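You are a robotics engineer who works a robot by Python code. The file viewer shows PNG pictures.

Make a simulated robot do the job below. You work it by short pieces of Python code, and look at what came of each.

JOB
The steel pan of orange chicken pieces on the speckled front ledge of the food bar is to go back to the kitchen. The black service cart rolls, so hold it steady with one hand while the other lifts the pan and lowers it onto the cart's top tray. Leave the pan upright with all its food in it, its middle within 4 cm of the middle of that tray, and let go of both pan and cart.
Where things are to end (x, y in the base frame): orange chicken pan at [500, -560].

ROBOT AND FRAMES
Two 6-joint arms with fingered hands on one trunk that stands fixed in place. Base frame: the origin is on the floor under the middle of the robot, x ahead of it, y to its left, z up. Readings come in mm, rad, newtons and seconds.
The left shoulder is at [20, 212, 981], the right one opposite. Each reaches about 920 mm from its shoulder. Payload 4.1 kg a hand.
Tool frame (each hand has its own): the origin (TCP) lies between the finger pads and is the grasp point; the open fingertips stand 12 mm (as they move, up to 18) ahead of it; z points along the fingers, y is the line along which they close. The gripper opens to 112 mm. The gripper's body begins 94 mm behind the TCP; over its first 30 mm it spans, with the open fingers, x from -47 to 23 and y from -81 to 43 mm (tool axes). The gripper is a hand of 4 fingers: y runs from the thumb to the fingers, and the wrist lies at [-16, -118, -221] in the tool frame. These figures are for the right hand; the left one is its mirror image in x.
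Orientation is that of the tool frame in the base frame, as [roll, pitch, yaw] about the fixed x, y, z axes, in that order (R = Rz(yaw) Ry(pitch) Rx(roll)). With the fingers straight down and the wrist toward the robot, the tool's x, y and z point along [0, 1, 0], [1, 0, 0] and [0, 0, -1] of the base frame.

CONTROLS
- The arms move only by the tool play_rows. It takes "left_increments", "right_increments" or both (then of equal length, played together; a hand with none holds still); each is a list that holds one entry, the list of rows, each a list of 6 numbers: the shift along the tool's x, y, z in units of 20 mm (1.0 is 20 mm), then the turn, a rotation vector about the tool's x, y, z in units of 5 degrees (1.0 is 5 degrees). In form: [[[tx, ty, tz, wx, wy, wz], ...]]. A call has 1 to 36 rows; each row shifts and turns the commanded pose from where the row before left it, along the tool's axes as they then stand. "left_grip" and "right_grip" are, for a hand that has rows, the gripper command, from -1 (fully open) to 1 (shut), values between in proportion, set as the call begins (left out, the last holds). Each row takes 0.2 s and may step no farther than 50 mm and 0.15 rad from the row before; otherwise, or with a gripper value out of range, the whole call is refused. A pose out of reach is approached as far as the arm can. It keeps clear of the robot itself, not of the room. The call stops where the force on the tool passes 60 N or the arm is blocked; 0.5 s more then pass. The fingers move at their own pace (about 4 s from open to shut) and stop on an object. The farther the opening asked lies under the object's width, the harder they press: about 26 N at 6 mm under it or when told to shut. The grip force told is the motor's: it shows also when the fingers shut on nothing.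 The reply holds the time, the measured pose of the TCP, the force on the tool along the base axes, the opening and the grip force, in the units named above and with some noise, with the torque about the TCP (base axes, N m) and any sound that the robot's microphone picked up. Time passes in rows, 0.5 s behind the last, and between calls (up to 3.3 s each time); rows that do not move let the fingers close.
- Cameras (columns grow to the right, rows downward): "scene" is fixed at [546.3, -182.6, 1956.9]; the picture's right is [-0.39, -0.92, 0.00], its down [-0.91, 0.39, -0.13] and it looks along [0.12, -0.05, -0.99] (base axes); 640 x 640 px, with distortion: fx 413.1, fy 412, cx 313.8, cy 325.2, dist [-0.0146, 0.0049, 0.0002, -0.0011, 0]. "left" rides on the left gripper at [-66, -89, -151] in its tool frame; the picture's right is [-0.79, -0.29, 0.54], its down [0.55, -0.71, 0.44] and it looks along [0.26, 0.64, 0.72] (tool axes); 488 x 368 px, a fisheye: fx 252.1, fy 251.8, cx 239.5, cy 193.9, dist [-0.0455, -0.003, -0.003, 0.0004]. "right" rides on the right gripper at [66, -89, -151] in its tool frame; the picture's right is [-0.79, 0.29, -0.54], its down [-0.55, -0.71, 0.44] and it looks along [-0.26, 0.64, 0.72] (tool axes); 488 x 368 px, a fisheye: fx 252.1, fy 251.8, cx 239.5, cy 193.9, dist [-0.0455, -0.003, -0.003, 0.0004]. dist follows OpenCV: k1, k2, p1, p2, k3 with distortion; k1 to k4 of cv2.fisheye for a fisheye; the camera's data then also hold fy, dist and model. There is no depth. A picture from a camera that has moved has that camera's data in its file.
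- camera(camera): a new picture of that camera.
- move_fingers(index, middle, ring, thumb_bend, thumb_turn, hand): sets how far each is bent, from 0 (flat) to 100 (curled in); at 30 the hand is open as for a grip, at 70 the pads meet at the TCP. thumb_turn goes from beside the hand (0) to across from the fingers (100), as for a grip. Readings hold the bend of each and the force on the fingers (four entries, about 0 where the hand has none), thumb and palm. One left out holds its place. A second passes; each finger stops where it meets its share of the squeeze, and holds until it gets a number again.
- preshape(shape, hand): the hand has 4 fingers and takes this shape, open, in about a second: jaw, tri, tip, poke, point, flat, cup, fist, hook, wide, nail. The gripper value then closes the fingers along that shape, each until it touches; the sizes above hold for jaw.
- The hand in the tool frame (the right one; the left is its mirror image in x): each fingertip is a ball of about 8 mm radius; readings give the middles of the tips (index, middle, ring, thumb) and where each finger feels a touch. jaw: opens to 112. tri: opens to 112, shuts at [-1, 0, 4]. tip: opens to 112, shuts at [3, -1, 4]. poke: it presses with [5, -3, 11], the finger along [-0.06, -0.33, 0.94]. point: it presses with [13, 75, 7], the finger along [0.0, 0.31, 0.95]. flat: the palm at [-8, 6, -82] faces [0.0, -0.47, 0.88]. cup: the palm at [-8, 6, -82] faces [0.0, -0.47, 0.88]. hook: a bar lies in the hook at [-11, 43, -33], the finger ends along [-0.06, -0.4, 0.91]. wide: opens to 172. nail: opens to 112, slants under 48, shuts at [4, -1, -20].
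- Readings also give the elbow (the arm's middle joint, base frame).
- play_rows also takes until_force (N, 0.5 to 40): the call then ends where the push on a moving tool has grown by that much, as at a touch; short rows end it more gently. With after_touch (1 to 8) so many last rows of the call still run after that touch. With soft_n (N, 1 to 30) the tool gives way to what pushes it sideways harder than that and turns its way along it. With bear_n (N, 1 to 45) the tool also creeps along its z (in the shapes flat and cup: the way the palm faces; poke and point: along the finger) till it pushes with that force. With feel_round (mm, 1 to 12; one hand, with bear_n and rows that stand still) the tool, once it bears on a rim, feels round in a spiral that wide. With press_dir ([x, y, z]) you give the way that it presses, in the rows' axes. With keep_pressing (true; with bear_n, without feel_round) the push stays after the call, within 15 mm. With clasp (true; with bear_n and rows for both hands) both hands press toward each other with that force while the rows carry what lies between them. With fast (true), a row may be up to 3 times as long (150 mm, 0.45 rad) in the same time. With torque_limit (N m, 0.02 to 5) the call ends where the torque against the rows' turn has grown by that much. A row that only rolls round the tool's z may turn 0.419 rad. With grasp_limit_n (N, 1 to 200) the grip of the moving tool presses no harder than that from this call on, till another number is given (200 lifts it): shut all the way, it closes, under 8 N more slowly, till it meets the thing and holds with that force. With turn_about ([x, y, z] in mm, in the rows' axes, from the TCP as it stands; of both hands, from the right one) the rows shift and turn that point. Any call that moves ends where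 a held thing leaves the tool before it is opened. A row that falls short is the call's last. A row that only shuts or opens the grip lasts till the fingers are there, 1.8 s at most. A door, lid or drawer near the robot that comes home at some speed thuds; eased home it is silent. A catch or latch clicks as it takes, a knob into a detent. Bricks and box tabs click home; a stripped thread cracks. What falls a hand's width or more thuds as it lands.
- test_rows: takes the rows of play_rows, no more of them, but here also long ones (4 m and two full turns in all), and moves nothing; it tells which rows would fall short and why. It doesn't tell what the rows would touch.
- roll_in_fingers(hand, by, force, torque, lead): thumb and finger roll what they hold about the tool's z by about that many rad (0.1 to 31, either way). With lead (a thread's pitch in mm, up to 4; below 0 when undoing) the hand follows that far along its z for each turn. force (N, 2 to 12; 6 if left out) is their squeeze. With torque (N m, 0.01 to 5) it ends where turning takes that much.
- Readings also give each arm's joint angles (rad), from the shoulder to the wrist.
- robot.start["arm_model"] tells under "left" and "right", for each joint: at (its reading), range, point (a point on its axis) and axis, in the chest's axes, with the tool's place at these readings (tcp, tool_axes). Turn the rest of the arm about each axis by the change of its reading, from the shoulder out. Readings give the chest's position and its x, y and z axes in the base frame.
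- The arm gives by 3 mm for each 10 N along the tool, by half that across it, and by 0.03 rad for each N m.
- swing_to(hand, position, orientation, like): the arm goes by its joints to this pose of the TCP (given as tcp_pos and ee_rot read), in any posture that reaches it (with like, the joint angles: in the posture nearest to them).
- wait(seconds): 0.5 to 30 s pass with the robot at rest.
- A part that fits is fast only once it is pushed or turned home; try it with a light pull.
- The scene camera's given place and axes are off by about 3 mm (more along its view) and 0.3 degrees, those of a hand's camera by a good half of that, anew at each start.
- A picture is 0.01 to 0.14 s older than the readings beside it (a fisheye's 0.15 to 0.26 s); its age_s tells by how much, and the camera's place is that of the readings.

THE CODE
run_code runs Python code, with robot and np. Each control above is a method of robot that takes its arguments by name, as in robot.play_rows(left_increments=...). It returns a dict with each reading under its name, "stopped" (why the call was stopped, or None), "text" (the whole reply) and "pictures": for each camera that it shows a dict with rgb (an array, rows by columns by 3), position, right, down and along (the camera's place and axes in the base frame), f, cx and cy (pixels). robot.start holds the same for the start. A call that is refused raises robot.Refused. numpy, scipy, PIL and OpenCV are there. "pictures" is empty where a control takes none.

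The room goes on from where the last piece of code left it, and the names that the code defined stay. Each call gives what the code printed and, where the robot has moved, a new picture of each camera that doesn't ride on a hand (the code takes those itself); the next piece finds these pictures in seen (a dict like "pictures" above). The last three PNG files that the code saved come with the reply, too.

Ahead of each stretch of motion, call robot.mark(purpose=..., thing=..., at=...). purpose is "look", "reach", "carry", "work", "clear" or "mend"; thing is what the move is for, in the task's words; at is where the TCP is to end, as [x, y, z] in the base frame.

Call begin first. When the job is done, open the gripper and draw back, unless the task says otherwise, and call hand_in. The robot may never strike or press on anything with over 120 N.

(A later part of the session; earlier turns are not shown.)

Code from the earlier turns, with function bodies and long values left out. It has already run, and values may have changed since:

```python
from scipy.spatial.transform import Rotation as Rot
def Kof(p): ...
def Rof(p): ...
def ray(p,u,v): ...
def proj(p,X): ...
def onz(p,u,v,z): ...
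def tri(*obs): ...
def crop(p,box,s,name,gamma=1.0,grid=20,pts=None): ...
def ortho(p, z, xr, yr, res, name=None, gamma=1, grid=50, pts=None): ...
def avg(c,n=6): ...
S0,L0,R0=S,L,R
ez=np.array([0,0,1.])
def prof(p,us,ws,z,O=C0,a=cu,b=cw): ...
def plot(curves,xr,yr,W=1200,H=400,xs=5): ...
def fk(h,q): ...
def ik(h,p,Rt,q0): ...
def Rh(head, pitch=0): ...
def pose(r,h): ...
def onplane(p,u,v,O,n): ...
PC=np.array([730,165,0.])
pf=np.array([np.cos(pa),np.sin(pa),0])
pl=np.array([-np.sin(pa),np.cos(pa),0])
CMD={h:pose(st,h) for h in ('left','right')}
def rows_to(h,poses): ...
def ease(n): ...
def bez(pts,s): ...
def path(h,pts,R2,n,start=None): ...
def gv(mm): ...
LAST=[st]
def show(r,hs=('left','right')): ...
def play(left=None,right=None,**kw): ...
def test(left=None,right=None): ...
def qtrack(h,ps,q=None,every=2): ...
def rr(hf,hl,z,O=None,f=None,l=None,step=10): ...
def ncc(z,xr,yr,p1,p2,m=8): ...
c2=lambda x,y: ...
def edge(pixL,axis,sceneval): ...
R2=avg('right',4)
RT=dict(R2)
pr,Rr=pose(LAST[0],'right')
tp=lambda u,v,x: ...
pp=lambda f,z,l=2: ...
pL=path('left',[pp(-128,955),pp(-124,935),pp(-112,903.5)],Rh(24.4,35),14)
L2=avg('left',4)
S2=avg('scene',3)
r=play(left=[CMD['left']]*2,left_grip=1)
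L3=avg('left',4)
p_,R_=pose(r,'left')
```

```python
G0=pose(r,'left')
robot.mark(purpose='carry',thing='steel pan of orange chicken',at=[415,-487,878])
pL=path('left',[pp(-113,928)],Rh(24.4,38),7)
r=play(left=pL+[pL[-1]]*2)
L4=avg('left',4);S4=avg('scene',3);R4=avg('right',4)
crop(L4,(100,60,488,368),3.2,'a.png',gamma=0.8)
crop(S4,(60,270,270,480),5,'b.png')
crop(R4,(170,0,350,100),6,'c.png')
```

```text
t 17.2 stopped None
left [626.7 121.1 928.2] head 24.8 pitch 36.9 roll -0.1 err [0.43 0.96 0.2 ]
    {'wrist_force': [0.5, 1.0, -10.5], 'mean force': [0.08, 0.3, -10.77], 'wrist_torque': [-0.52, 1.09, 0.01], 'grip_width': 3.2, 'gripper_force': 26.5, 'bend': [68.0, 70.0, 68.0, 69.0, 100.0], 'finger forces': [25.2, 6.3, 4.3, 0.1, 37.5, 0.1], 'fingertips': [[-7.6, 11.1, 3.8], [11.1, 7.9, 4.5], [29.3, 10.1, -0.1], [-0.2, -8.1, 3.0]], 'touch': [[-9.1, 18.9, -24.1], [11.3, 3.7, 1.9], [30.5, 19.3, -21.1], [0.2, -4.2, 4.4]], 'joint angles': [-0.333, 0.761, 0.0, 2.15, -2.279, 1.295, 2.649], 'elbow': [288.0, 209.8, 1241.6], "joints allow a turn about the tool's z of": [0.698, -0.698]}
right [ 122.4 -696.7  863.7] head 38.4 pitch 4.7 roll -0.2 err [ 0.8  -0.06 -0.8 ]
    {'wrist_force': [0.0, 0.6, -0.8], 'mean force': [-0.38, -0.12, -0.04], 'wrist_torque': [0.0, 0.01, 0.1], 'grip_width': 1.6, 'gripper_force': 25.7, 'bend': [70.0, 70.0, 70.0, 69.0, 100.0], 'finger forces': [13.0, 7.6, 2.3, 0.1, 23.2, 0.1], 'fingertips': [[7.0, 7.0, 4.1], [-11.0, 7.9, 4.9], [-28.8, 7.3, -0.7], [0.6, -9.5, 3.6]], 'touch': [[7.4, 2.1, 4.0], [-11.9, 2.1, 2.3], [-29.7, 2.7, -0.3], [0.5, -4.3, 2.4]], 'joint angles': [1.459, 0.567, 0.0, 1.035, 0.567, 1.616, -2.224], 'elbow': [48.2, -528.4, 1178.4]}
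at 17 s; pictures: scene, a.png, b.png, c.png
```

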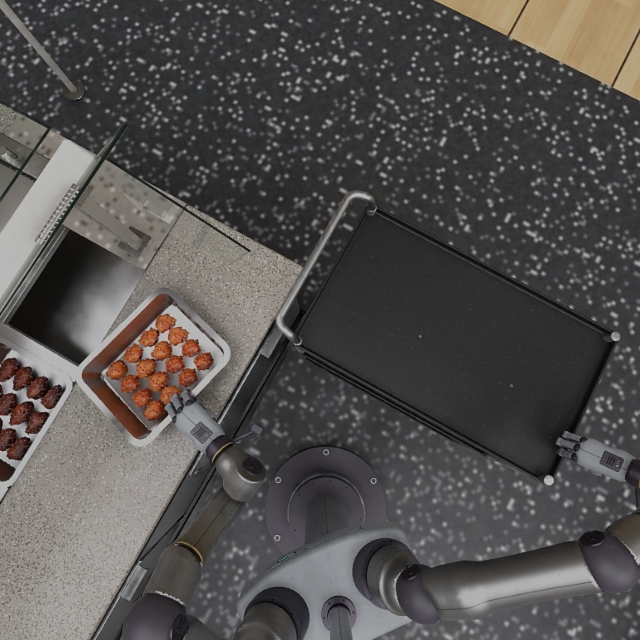

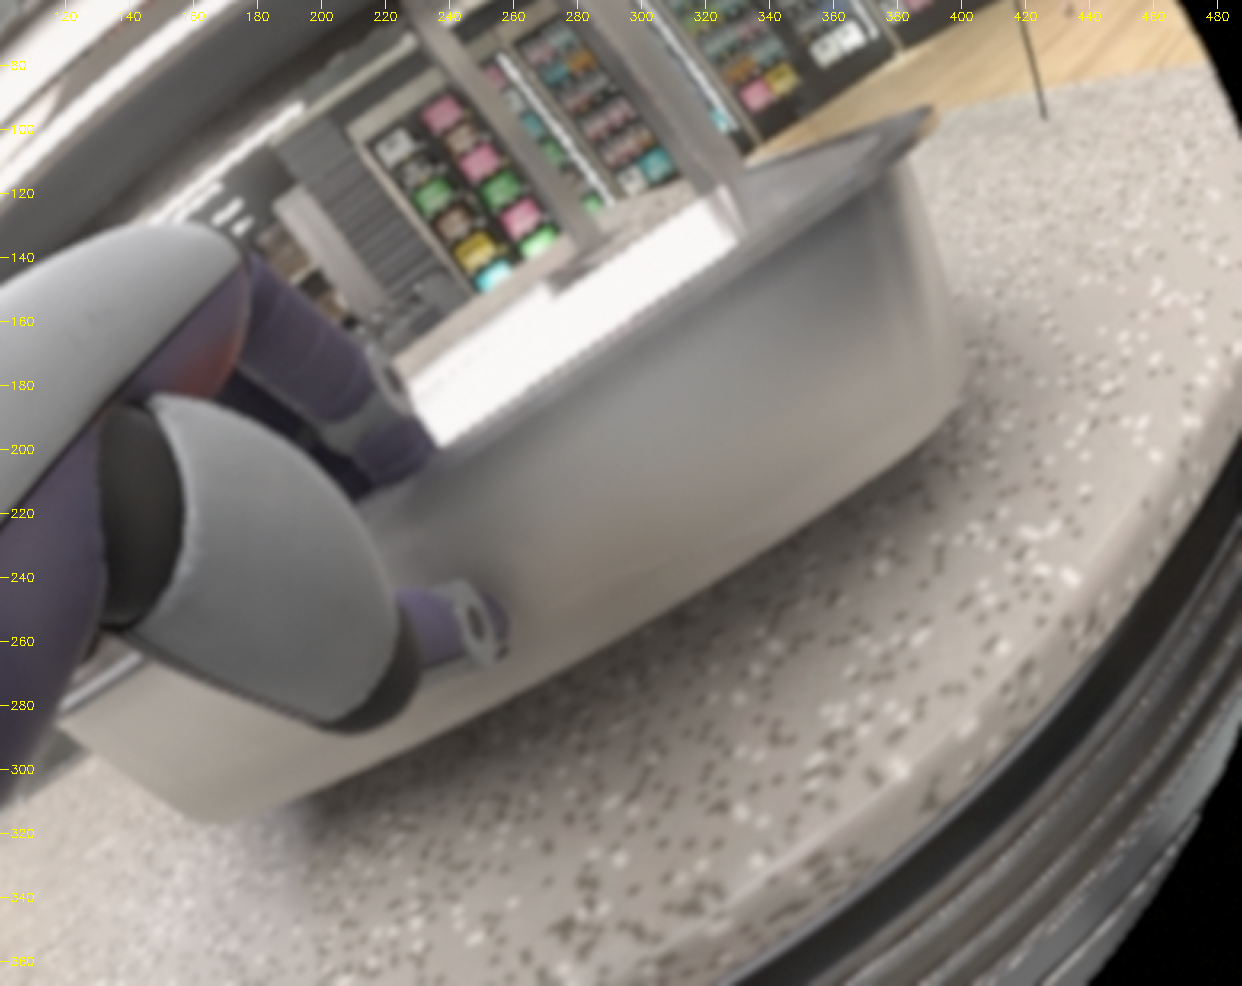

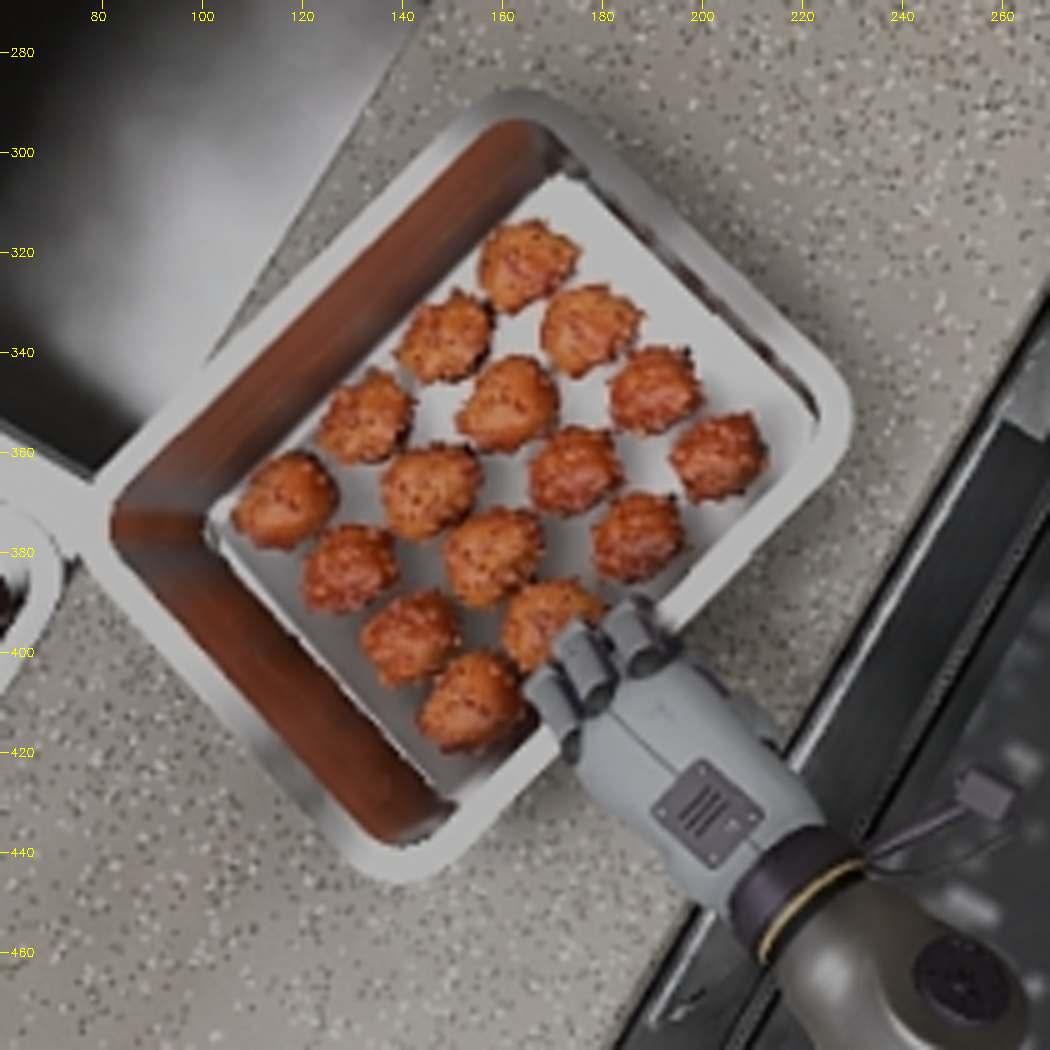

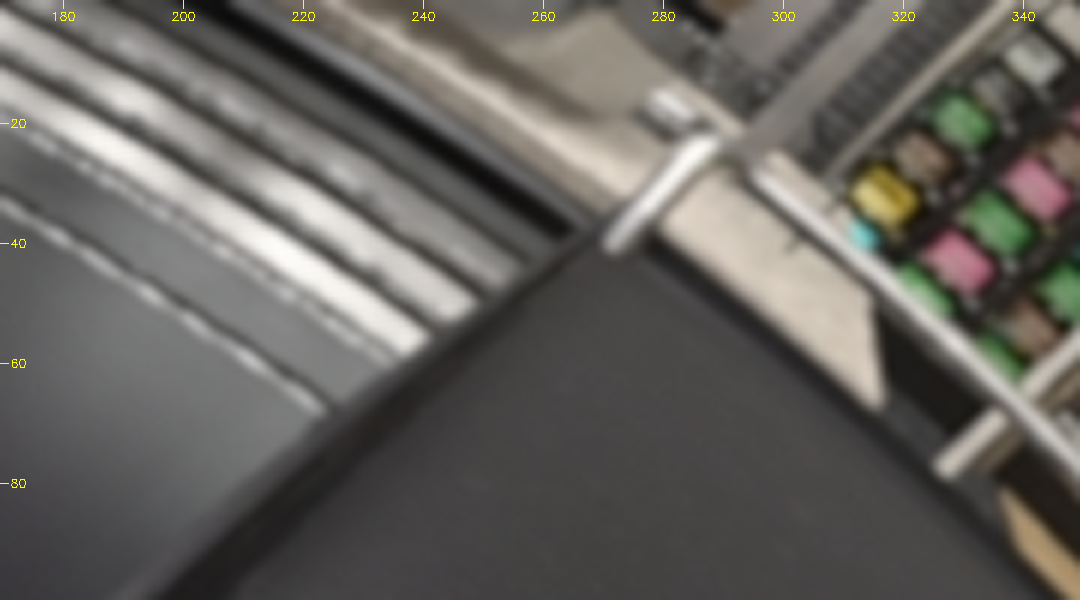

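```python
from scipy import ndimage as ndi
def pieces(p,box=None):
    im=p['rgb'].astype(float); m=(im[...,0]-im[...,2]>75)&(im[...,0]>120)&(im[...,0]>1.45*im[...,1])
    m=ndi.binary_fill_holes(m); m=ndi.binary_opening(m,iterations=2); lab,n=ndi.label(m)
    return np.array([ndi.center_of_mass(lab==i)[::-1] for i in range(1,n+1) if (lab==i).sum()>40])
print(len(pieces(S0)),len(pieces(S4)))
# pan frame: origin at the bottom's middle, x forward, y left
def outline(hf,hl,z,rad,step=3):
    pts=[]
    for k,(sx,sy) in enumerate([(1,1),(-1,1),(-1,-1),(1,-1)]):
        for a in np.linspace(k*np.pi/2,(k+1)*np.pi/2,14): pts.append([sx*(hf-rad)+rad*np.cos(a),sy*(hl-rad)+rad*np.sin(a),z])
    pts.append(pts[0]); out=[]
    for a,b in zip(pts,pts[1:]):
        n=max(1,int(np.linalg.norm(np.subtract(a,b))/step)); out+=list(np.linspace(a,b,n,endpoint=False))
    return np.array(out)
OUT=outline(134.5,162,64,28); INN=outline(118.7,146,64,14); BOT=outline(107,134,2,12)
pan0=(PC+pf*2.5+pl*3+ez*877,np.c_[pf,pl,ez])
W=lambda T,X:X@T[1].T+T[0]
def panpose(hand,tilt,roll=0,dx=0,dz=0):
    # pan as held: first grip, sagged by tilt about the pinch
    piv=PC+pf*-110+pl*3+ez*920; Rt=Rot.from_rotvec(pl*np.radians(tilt)+pf*np.radians(roll)).as_matrix()
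    o=piv+Rt@(pan0[0]-piv)+pf*dx+ez*dz; Rp=Rt@pan0[1]
    D=hand[1]@G0[1].T; return hand[0]+D@(o-G0[0]),D@Rp
c3=lambda x,y:(100+x/3.2-.5,60+y/3.2-.5)
def dist(p,T,M,px):
    uv=proj(p,W(T,M)); a=uv; b=np.roll(uv,-1,0); d=b-a; t=np.clip(((px-a)*d).sum(1)/((d*d).sum(1)+1e-9),0,1); return np.linalg.norm(a+d*t[:,None]-px,axis=1).min()
H4=pose(LAST[0],'left')
crop(L3,(100,60,488,368),3.2,'a.png',gamma=0.8,pts=W(panpose(G0,0),np.r_[OUT,INN,BOT]))
T=panpose(H4,7,0,0,-0.5)
crop(L4,(100,60,488,368),3.2,'b.png',gamma=0.8,pts=W(T,np.r_[OUT,INN,BOT]))
crop(S4,(60,270,270,480),5,'c.png',pts=W(T,np.r_[OUT,INN,BOT]))
print(W(T,BOT)[:,2].min()-2,W(T,BOT)[:,2].max()-2)
```

```text
16 16
884.990582793087 902.3756368918054
at 17 s; pictures: a.png, b.png, c.png
```

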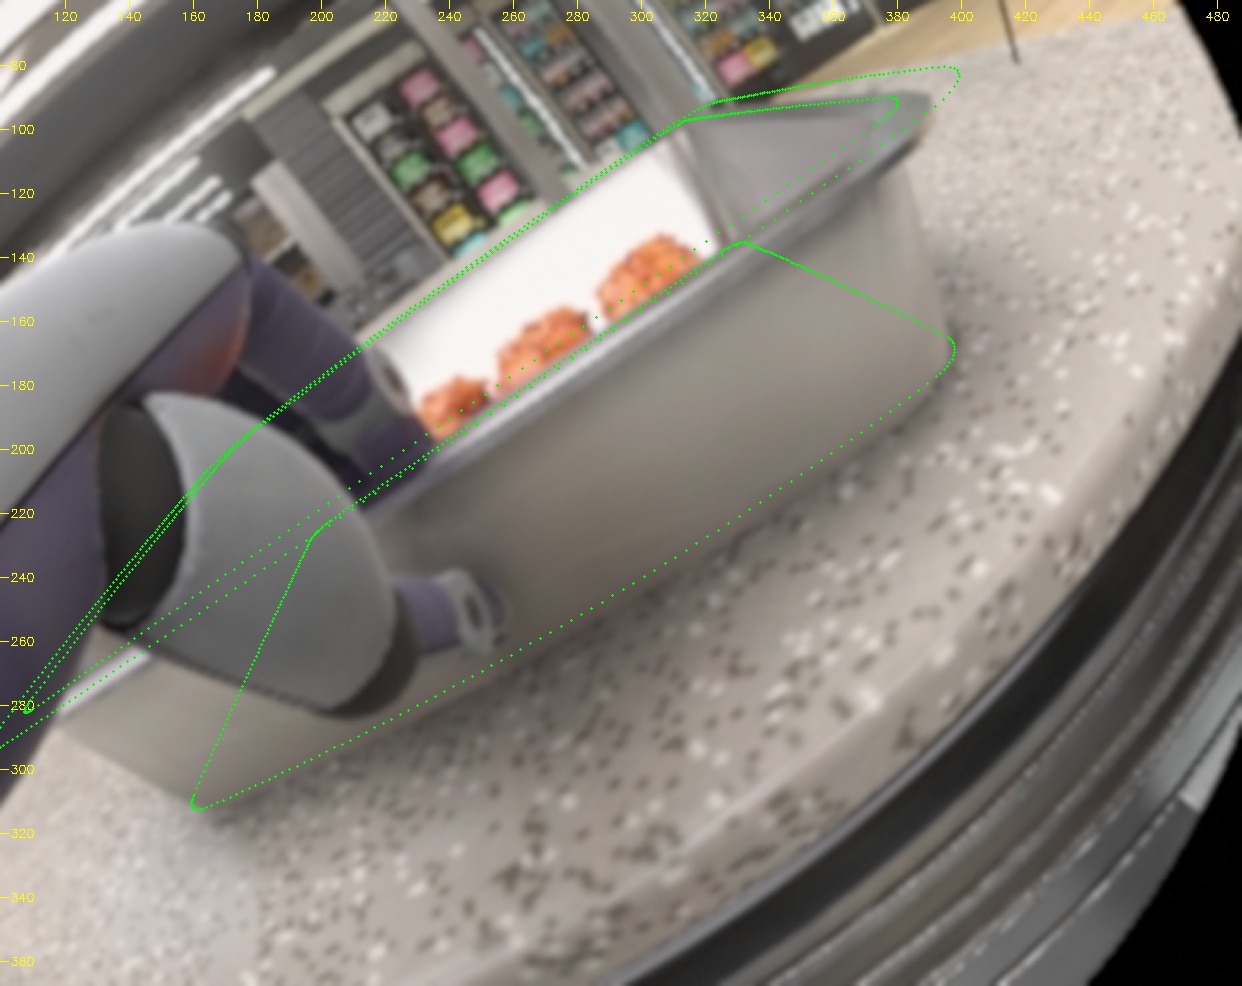

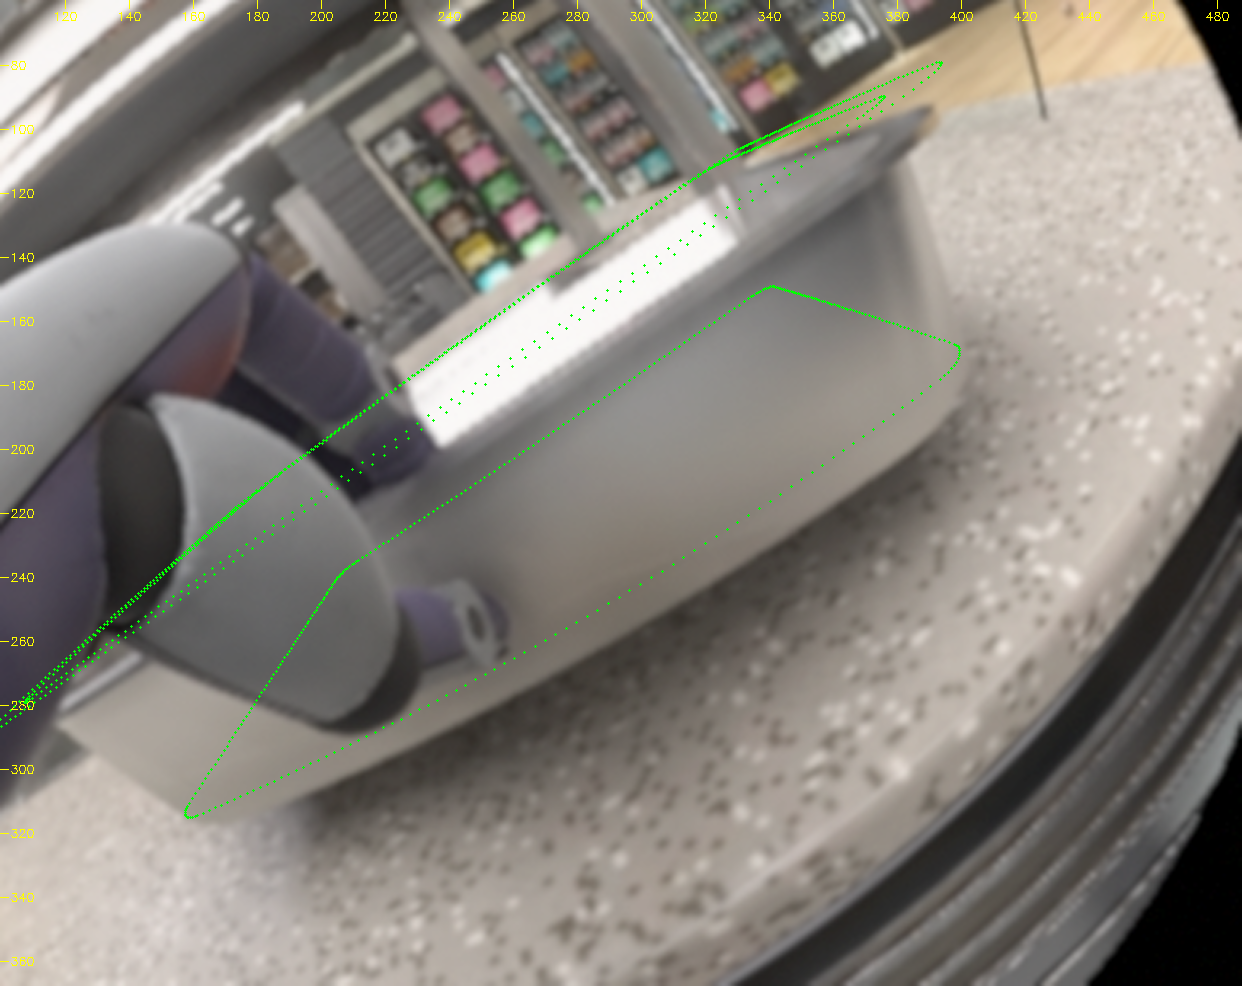

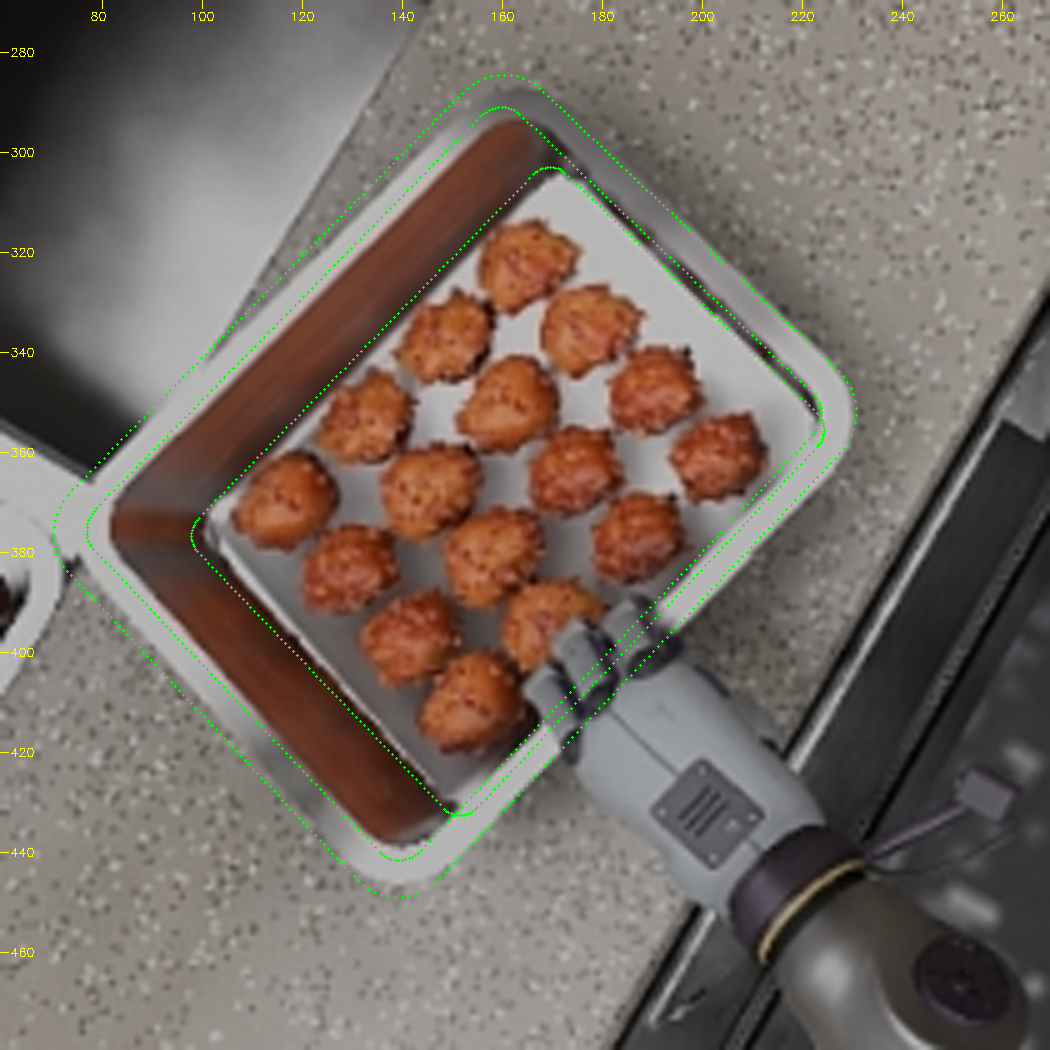

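```python
from scipy.interpolate import CubicSpline
TGT=np.array([498,-564,0.]); HD=-44
hv=lambda d:np.array([np.cos(np.radians(d)),np.sin(np.radians(d)),0])
END=TGT-hv(HD)*114
print(END)
up=path('left',[pp(-113,960),pp(-128,985)],Rh(24.4,43.5),7)
def carry(start,pit,n=28,zend=925,pend=None):
    p0=start[0]; out=[]
    for s in ease(n):
        p=bez([p0,[500,50,1060],[450,-200,1050],END+ez*1040,END+ez*zend],s)
        out.append((p,Rh(24.4+(HD-24.4)*bez([0,.12,.55,1,1],s),pit if pend is None else pit+(pend-pit)*s**4)))
    return out
ca=carry(up[-1],43.5,pend=42)
q=qtrack('left',up+ca,every=3)
qtrack('left',path('left',[END+ez*877],Rh(HD,35),4,start=ca[-1]),q,every=4)
glass=np.linspace([925,-86,880],[820,-162,1190],30); handle=np.r_[np.linspace([653,-177,880],[712,-157,937],10),np.linspace([712,-157,937],[943,-462,937],40)]
for i,h in enumerate(ca):
    X=W(panpose((h[0],h[1]),8.6,0,-3,-3),np.r_[OUT,BOT]); d=lambda Y:np.linalg.norm(X[:,None]-Y[None],axis=2).min().round()
    if i%3==0: print(i,'glass',d(glass),'handle',d(handle),'zmin',X[:,2].min().round())
test(up+ca)
```

```text
[ 416.   -484.81    0.  ]
0 [626. 120. 932.] [-0.33  0.76  0.    2.15 -2.29  1.32  2.65] 0.0 [[287.0, 209.0, 1242.0], [410.0, 40.0, 1032.0]]
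3 [621. 118. 964.] [-0.37  0.71  0.    2.17 -2.28  1.35  2.63] 0.0 [[273.0, 209.0, 1256.0], [400.0, 36.0, 1052.0]]
6 [613. 114. 985.] [-0.4   0.68  0.    2.2  -2.27  1.38  2.62] 0.0 [[262.0, 207.0, 1265.0], [389.0, 31.0, 1064.0]]
9 [599. 105. 994.] [-0.43  0.65  0.    2.24 -2.25  1.39  2.62] 0.0 [[251.0, 206.0, 1274.0], [373.0, 26.0, 1073.0]]
12 [ 564.   69. 1014.] [-0.54  0.59  0.    2.31 -2.22  1.38  2.62] 0.0 [[224.0, 197.0, 1293.0], [334.0, 8.0, 1093.0]]
15 [ 523.   -5. 1032.] [-0.7   0.57  0.    2.35 -2.19  1.34  2.61] 0.0 [[196.0, 172.0, 1308.0], [285.0, -31.0, 1111.0]]
18 [ 484. -119. 1040.] [-0.88  0.63  0.    2.27 -2.21  1.25  2.59] 0.0 [[179.0, 128.0, 1309.0], [247.0, -89.0, 1120.0]]
21 [ 453. -251. 1035.] [-0.99  0.77  0.    2.07 -2.31  1.09  2.57] 0.0 [[178.0, 71.0, 1289.0], [232.0, -161.0, 1115.0]]
24 [ 432. -370. 1015.] [-1.03  0.96  0.    1.79 -2.45  0.91  2.56] 0.0 [[187.0, 14.0, 1250.0], [238.0, -232.0, 1095.0]]
27 [ 421. -448.  983.] [-1.04  1.12  0.    1.55 -2.56  0.76  2.58] 0.0 [[198.0, -29.0, 1205.0], [250.0, -283.0, 1065.0]]
30 [ 417. -480.  949.] [-1.03  1.23  0.    1.42 -2.63  0.71  2.61] 0.0 [[206.0, -51.0, 1171.0], [256.0, -305.0, 1033.0]]
33 [ 416. -485.  927.] [-1.03  1.28  0.    1.4  -2.66  0.72  2.64] 0.0 [[210.0, -58.0, 1157.0], [258.0, -309.0, 1012.0]]
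34 [ 416. -485.  925.] [-1.03  1.28  0.    1.4  -2.66  0.72  2.64] 0.0 [[210.0, -58.0, 1156.0], [258.0, -309.0, 1011.0]]
0 [ 416. -485.  918.] [-1.03  1.29  0.    1.39 -2.65  0.71  2.63] 0.0 [[211.0, -60.0, 1153.0], [259.0, -310.0, 1008.0]]
3 [ 416. -485.  877.] [-1.02  1.34  0.    1.35 -2.58  0.62  2.57] 0.0 [[214.0, -67.0, 1136.0], [266.0, -317.0, 991.0]]
0 glass 159.0 handle 152.0 zmin 959.0
3 glass 147.0 handle 151.0 zmin 973.0
6 glass 102.0 handle 123.0 zmin 994.0
9 glass 90.0 handle 74.0 zmin 1009.0
12 glass 129.0 handle 80.0 zmin 1013.0
15 glass 166.0 handle 102.0 zmin 1003.0
18 glass 297.0 handle 185.0 zmin 978.0
21 glass 376.0 handle 229.0 zmin 942.0
24 glass 406.0 handle 242.0 zmin 909.0
27 glass 413.0 handle 242.0 zmin 894.0
left_increments max step 45.809258965472765 0.08834458861455904
every row is in reach
left fingertips at the last pose, as now bent (base frame): [[420.0, -498.0, 930.0], [430.0, -483.0, 928.0], [443.0, -470.0, 933.0], [414.0, -483.0, 918.0]]
at 17 s; pictures: scene
```

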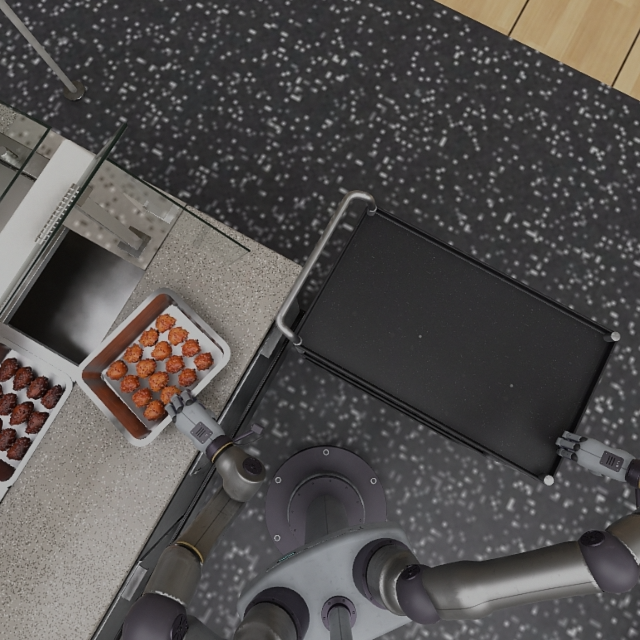

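```python
r=play(left=up)
L5=avg('left',3);S5=avg('scene',2)
crop(L5,(100,60,488,368),3.2,'a.png',gamma=0.8)
crop(S5,(50,270,270,490),5,'b.png')
r2=robot.camera(camera='left'); show(r2,('left',)) if 'left_tcp_pos' in r2 else print(r2['text'])
```

```text
t 18.9 stopped None
left [611.  112.6 985.5] head 24.4 pitch 42.5 roll 0.1 err [-1.61 -1.34  0.5 ]
    {'wrist_force': [-0.3, -1.0, -11.4], 'wrist_torque': [-0.54, 1.16, -0.05], 'grip_width': 2.8, 'gripper_force': 26.2, 'bend': [67.0, 70.0, 67.0, 69.0, 100.0], 'finger forces': [25.5, 6.1, 5.2, 0.1, 40.1, 0.0], 'fingertips': [[-7.2, 12.0, 3.9], [11.1, 7.9, 4.5], [29.1, 11.5, -0.8], [0.5, -8.4, 2.6]], 'touch': [[-8.8, 18.4, -23.5], [10.4, 2.6, 1.0], [30.0, 18.9, -20.6], [0.7, -4.8, 5.6]], 'joint angles': [-0.401, 0.674, 0.0, 2.196, -2.257, 1.363, 2.615], 'elbow': [260.8, 209.0, 1267.4], "joints allow a turn about the tool's z of": [0.873, -0.698]}
right [ 122.4 -696.7  863.7] head 38.4 pitch 4.7 roll -0.2 err [ 0.8  -0.06 -0.8 ]
    {'wrist_force': [0.0, -0.8, 0.6], 'wrist_torque': [-0.02, -0.01, 0.11], 'grip_width': 1.6, 'gripper_force': 26.2, 'bend': [70.0, 70.0, 70.0, 69.0, 100.0], 'finger forces': [12.9, 7.6, 2.1, 0.0, 23.2, 0.0], 'fingertips': [[7.0, 7.0, 4.1], [-11.0, 7.9, 4.9], [-28.8, 7.3, -0.7], [0.6, -9.5, 3.6]], 'touch': [[7.2, 1.7, 4.5], [-10.6, 2.7, 2.7], [-29.1, 3.4, -1.4], [1.6, -4.2, 3.3]], 'joint angles': [1.459, 0.567, 0.0, 1.035, 0.567, 1.616, -2.224], 'elbow': [48.2, -528.4, 1178.4]}
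taken
at 19 s; pictures: scene, a.png, b.png
```

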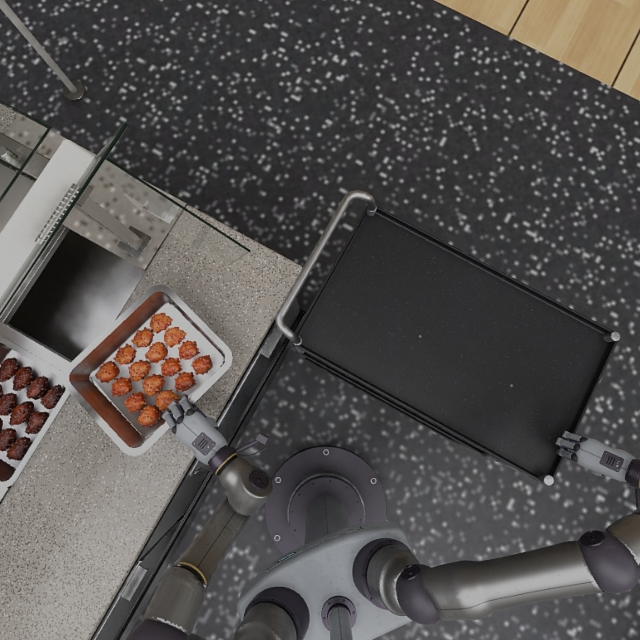

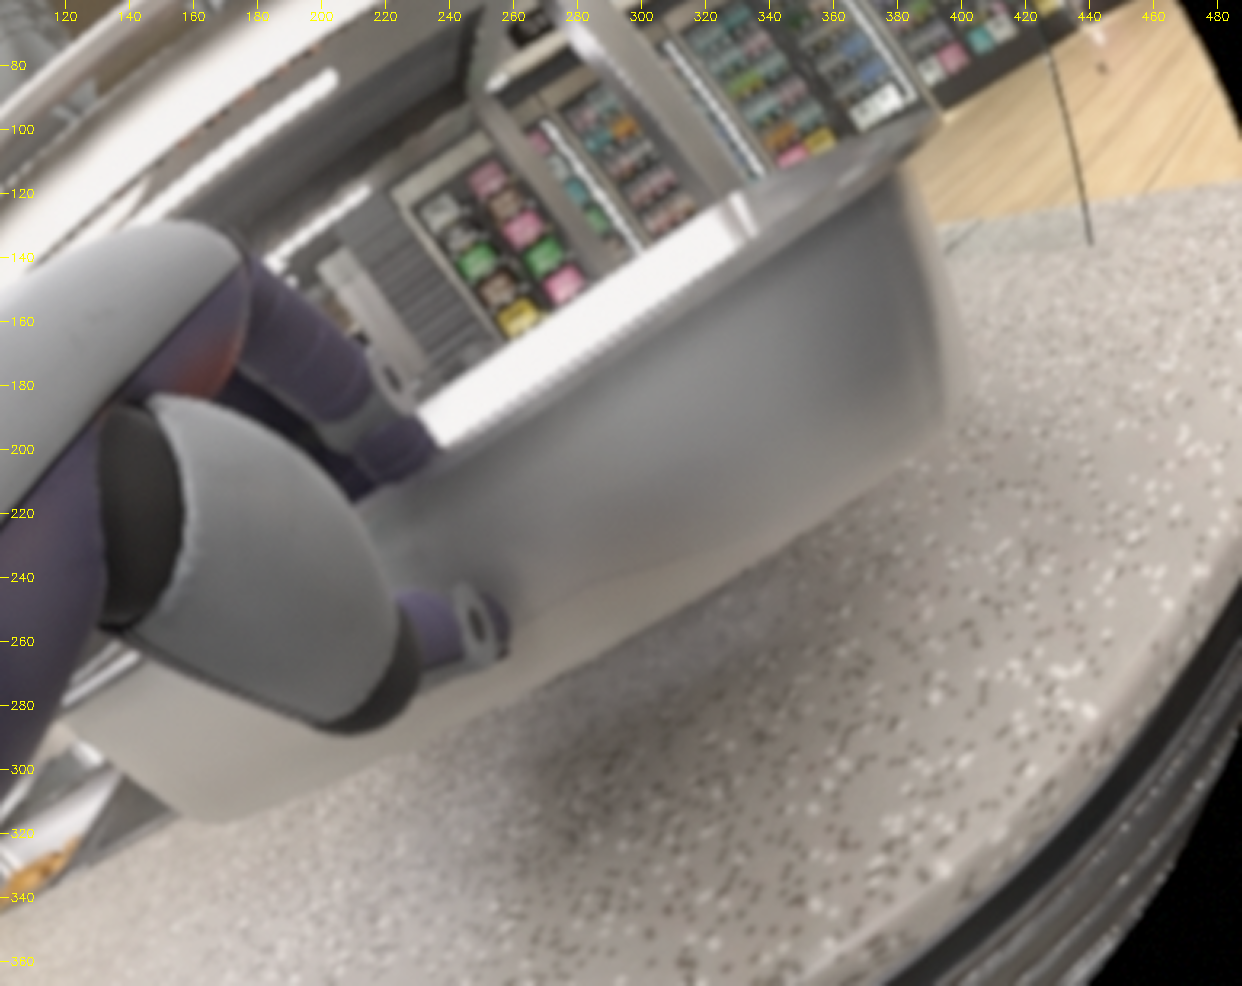

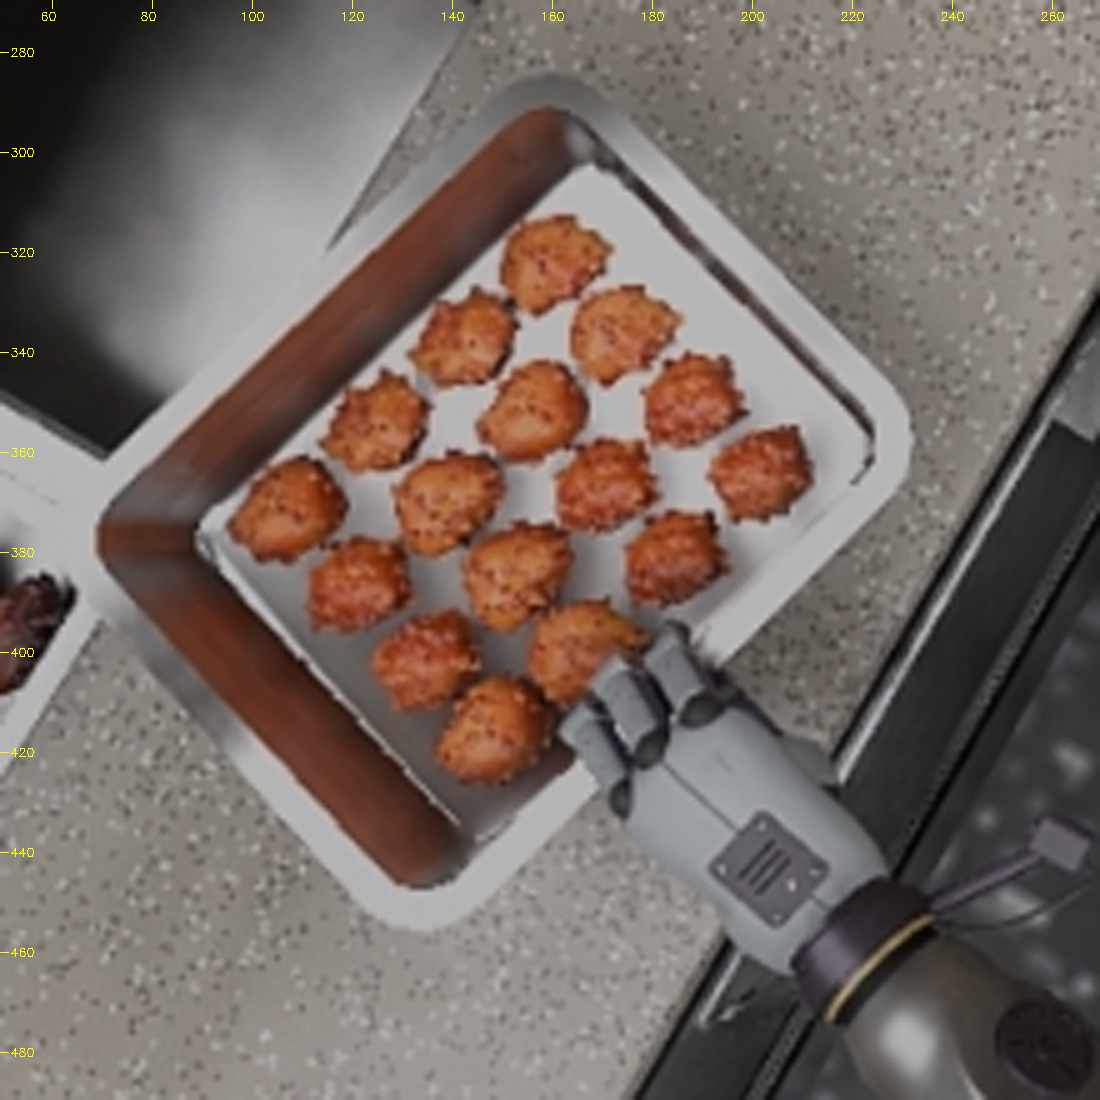

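```python
ca=carry(CMD['left'],43.5,n=32,zend=918,pend=43)
robot.mark(purpose='carry',thing='steel pan of orange chicken',at=(END+ez*877).tolist())
r=play(left=ca)
L6=avg('left',3);S6=avg('scene',3);R6=avg('right',3)
crop(L6,(100,60,488,368),3.2,'a.png',gamma=0.7)
crop(S6,(270,180,640,520),3.2,'b.png',gamma=0.7,pts=W((TGT+ez*890,np.c_[hv(HD),hv(HD+90),ez]),OUT))
crop(R6,(130,0,400,200),4.5,'c.png',gamma=0.7)
```

```text
t 25.8 stopped None
left [ 417.4 -483.5  919.2] head -44.7 pitch 41.2 roll 1.0 err [1.4  1.31 1.2 ]
    {'wrist_force': [-0.6, -0.5, -11.2], 'wrist_torque': [0.93, 0.94, 0.04], 'grip_width': 2.7, 'gripper_force': 25.9, 'bend': [68.0, 70.0, 67.0, 70.0, 100.0], 'finger forces': [26.4, 5.3, 5.2, 0.1, 39.7, 0.0], 'fingertips': [[-7.0, 10.1, 4.1], [11.1, 7.9, 4.5], [29.1, 11.5, -0.8], [-0.7, -9.2, 2.0]], 'touch': [[-8.7, 18.6, -22.8], [10.8, 3.1, 0.5], [30.9, 19.2, -19.6], [-1.3, -4.3, 6.0]], 'joint angles': [-1.028, 1.288, 0.0, 1.398, -2.641, 0.717, 2.611], 'elbow': [211.1, -61.4, 1152.0], "joints allow a turn about the tool's z of": [0.175, -1.047]}
right [ 122.4 -696.7  863.7] head 38.4 pitch 4.7 roll -0.2 err [ 0.8  -0.06 -0.8 ]
    {'wrist_force': [0.4, 1.0, -0.3], 'wrist_torque': [0.01, 0.01, 0.07], 'grip_width': 1.6, 'gripper_force': 26.7, 'bend': [70.0, 70.0, 70.0, 69.0, 100.0], 'finger forces': [12.7, 7.6, 2.8, 0.1, 22.3, 0.1], 'fingertips': [[7.0, 7.0, 4.1], [-11.0, 7.9, 4.9], [-28.8, 7.3, -0.7], [0.6, -9.5, 3.6]], 'touch': [[6.8, 2.1, 3.5], [-11.0, 1.7, 2.6], [-28.5, 1.8, -1.0], [0.4, -4.1, 3.7]], 'joint angles': [1.457, 0.567, 0.0, 1.035, 0.565, 1.616, -2.224], 'elbow': [48.2, -528.4, 1178.4]}
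at 26 s; pictures: scene, a.png, b.png, c.png
```

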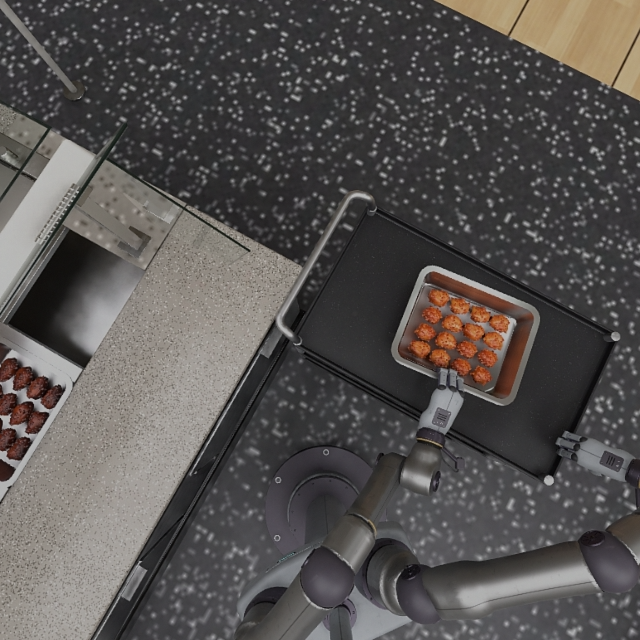

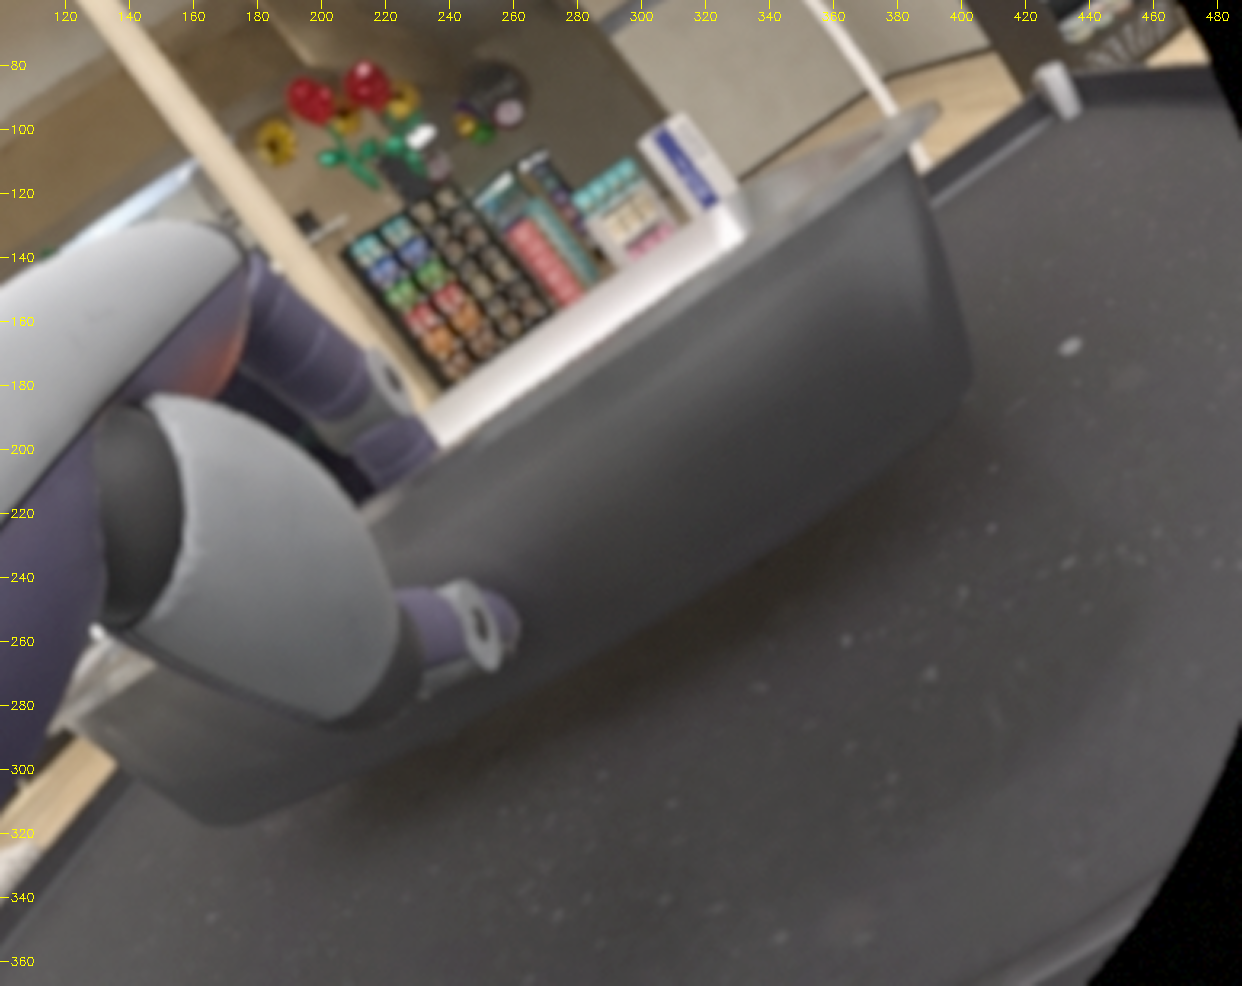

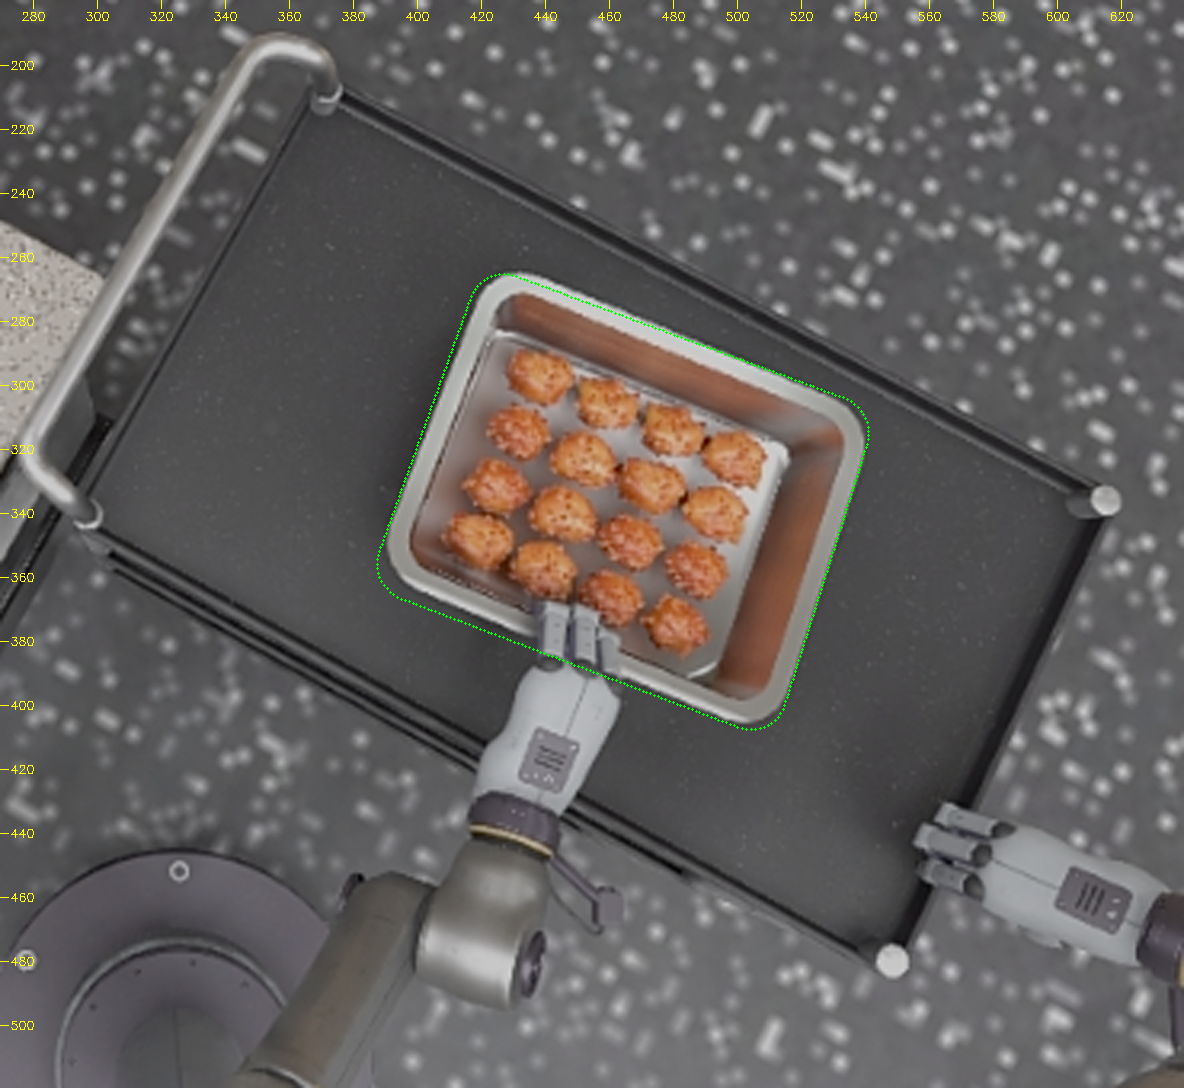

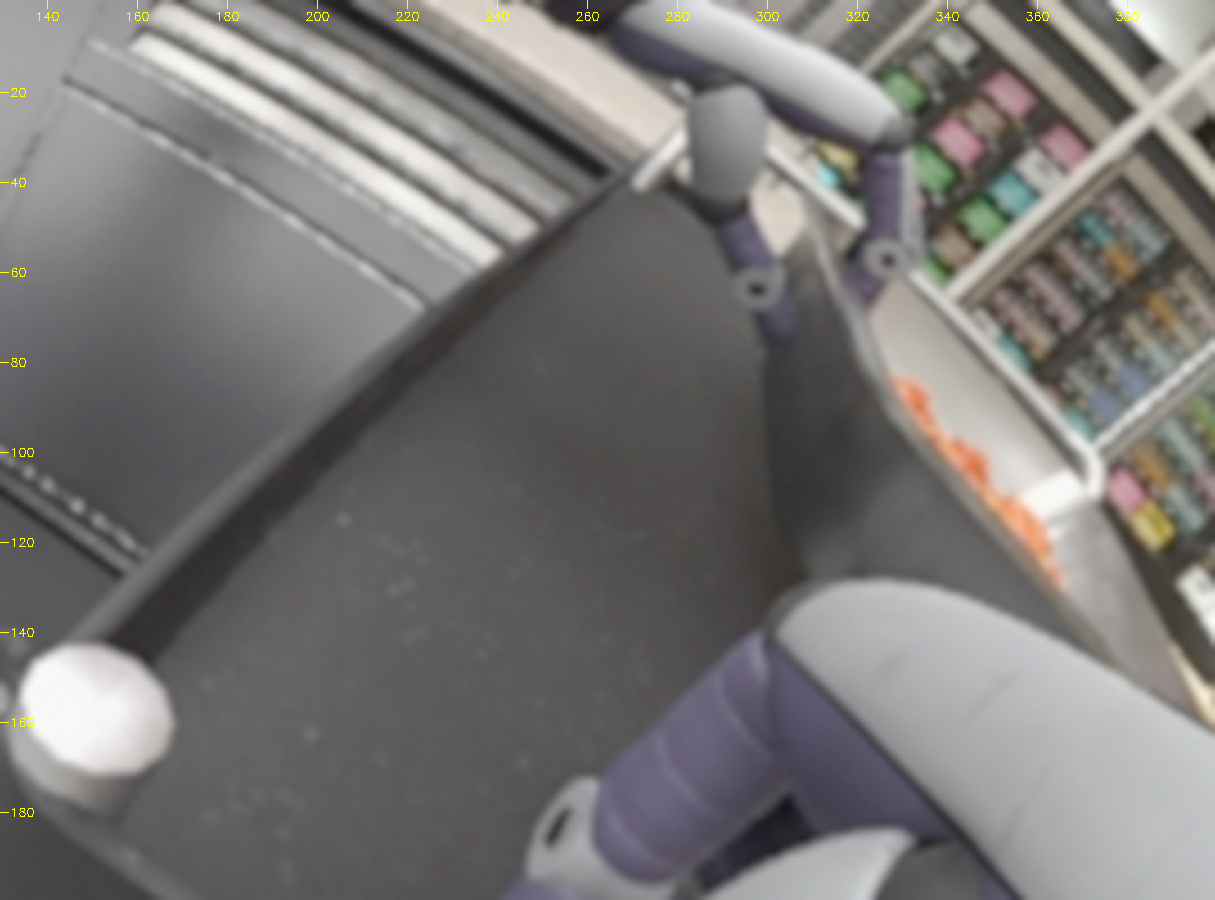

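```python
E2=END-hv(HD)*3
dn=path('left',[E2+ez*888,E2+ez*877],Rh(HD,36),14)
r=play(left=dn,until_force=12)
L7=avg('left',3);R7=avg('right',3)
crop(L7,(100,60,488,368),3.2,'a.png',gamma=0.6)
crop(R7,(130,0,400,200),4.5,'c.png',gamma=0.6)
```

```text
t 29.1 stopped stopped in row 14 (left hand): the force on the tool changed by as much as was asked; the commanded pose now lies on the row's line, as far along as the tool got
left [ 414.6 -483.8  884.3] head -44.0 pitch 37.4 roll 0.1 err [0. 0. 0.]
    {'wrist_force': [-0.6, -0.8, -5.4], 'wrist_torque': [0.38, 0.28, -0.06], 'grip_width': 2.6, 'gripper_force': 25.9, 'bend': [70.0, 70.0, 68.0, 70.0, 100.0], 'finger forces': [13.9, 5.2, 3.2, 0.0, 23.3, 0.0], 'fingertips': [[-6.8, 8.9, 3.4], [11.1, 7.7, 4.8], [29.6, 11.0, 0.2], [-1.3, -8.4, 3.2]], 'touch': [[-7.1, 14.1, -20.2], [11.1, 3.2, 1.5], [29.5, 6.7, -3.1], [-1.1, -3.4, 5.1]], 'joint angles': [-1.019, 1.326, 0.0, 1.382, -2.623, 0.675, 2.615], 'elbow': [213.9, -62.3, 1139.7], "joints allow a turn about the tool's z of": [0.175, -1.047]}
right [ 122.5 -696.7  863.6] head 38.4 pitch 4.7 roll -0.2 err [ 0.9  -0.06 -0.9 ]
    {'wrist_force': [0.1, 0.7, 0.1], 'wrist_torque': [-0.03, 0.02, 0.05], 'grip_width': 1.6, 'gripper_force': 26.2, 'bend': [70.0, 70.0, 70.0, 69.0, 100.0], 'finger forces': [12.8, 7.5, 2.8, 0.1, 22.9, 0.1], 'fingertips': [[7.0, 7.0, 4.1], [-11.0, 7.9, 4.9], [-28.8, 7.3, -0.7], [0.4, -8.8, 2.7]], 'touch': [[6.8, 1.5, 4.3], [-11.6, 1.6, 3.8], [-28.6, 1.8, -1.0], [-0.6, -3.8, 2.7]], 'joint angles': [1.457, 0.567, 0.0, 1.035, 0.565, 1.616, -2.224], 'elbow': [48.2, -528.4, 1178.4]}
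stopped in row 14 (left hand) the force on the tool changed by as much as was asked; the commanded pose now lies on the row's line, as far along as the tool got
at 29 s; pictures: scene, a.png, c.png
```

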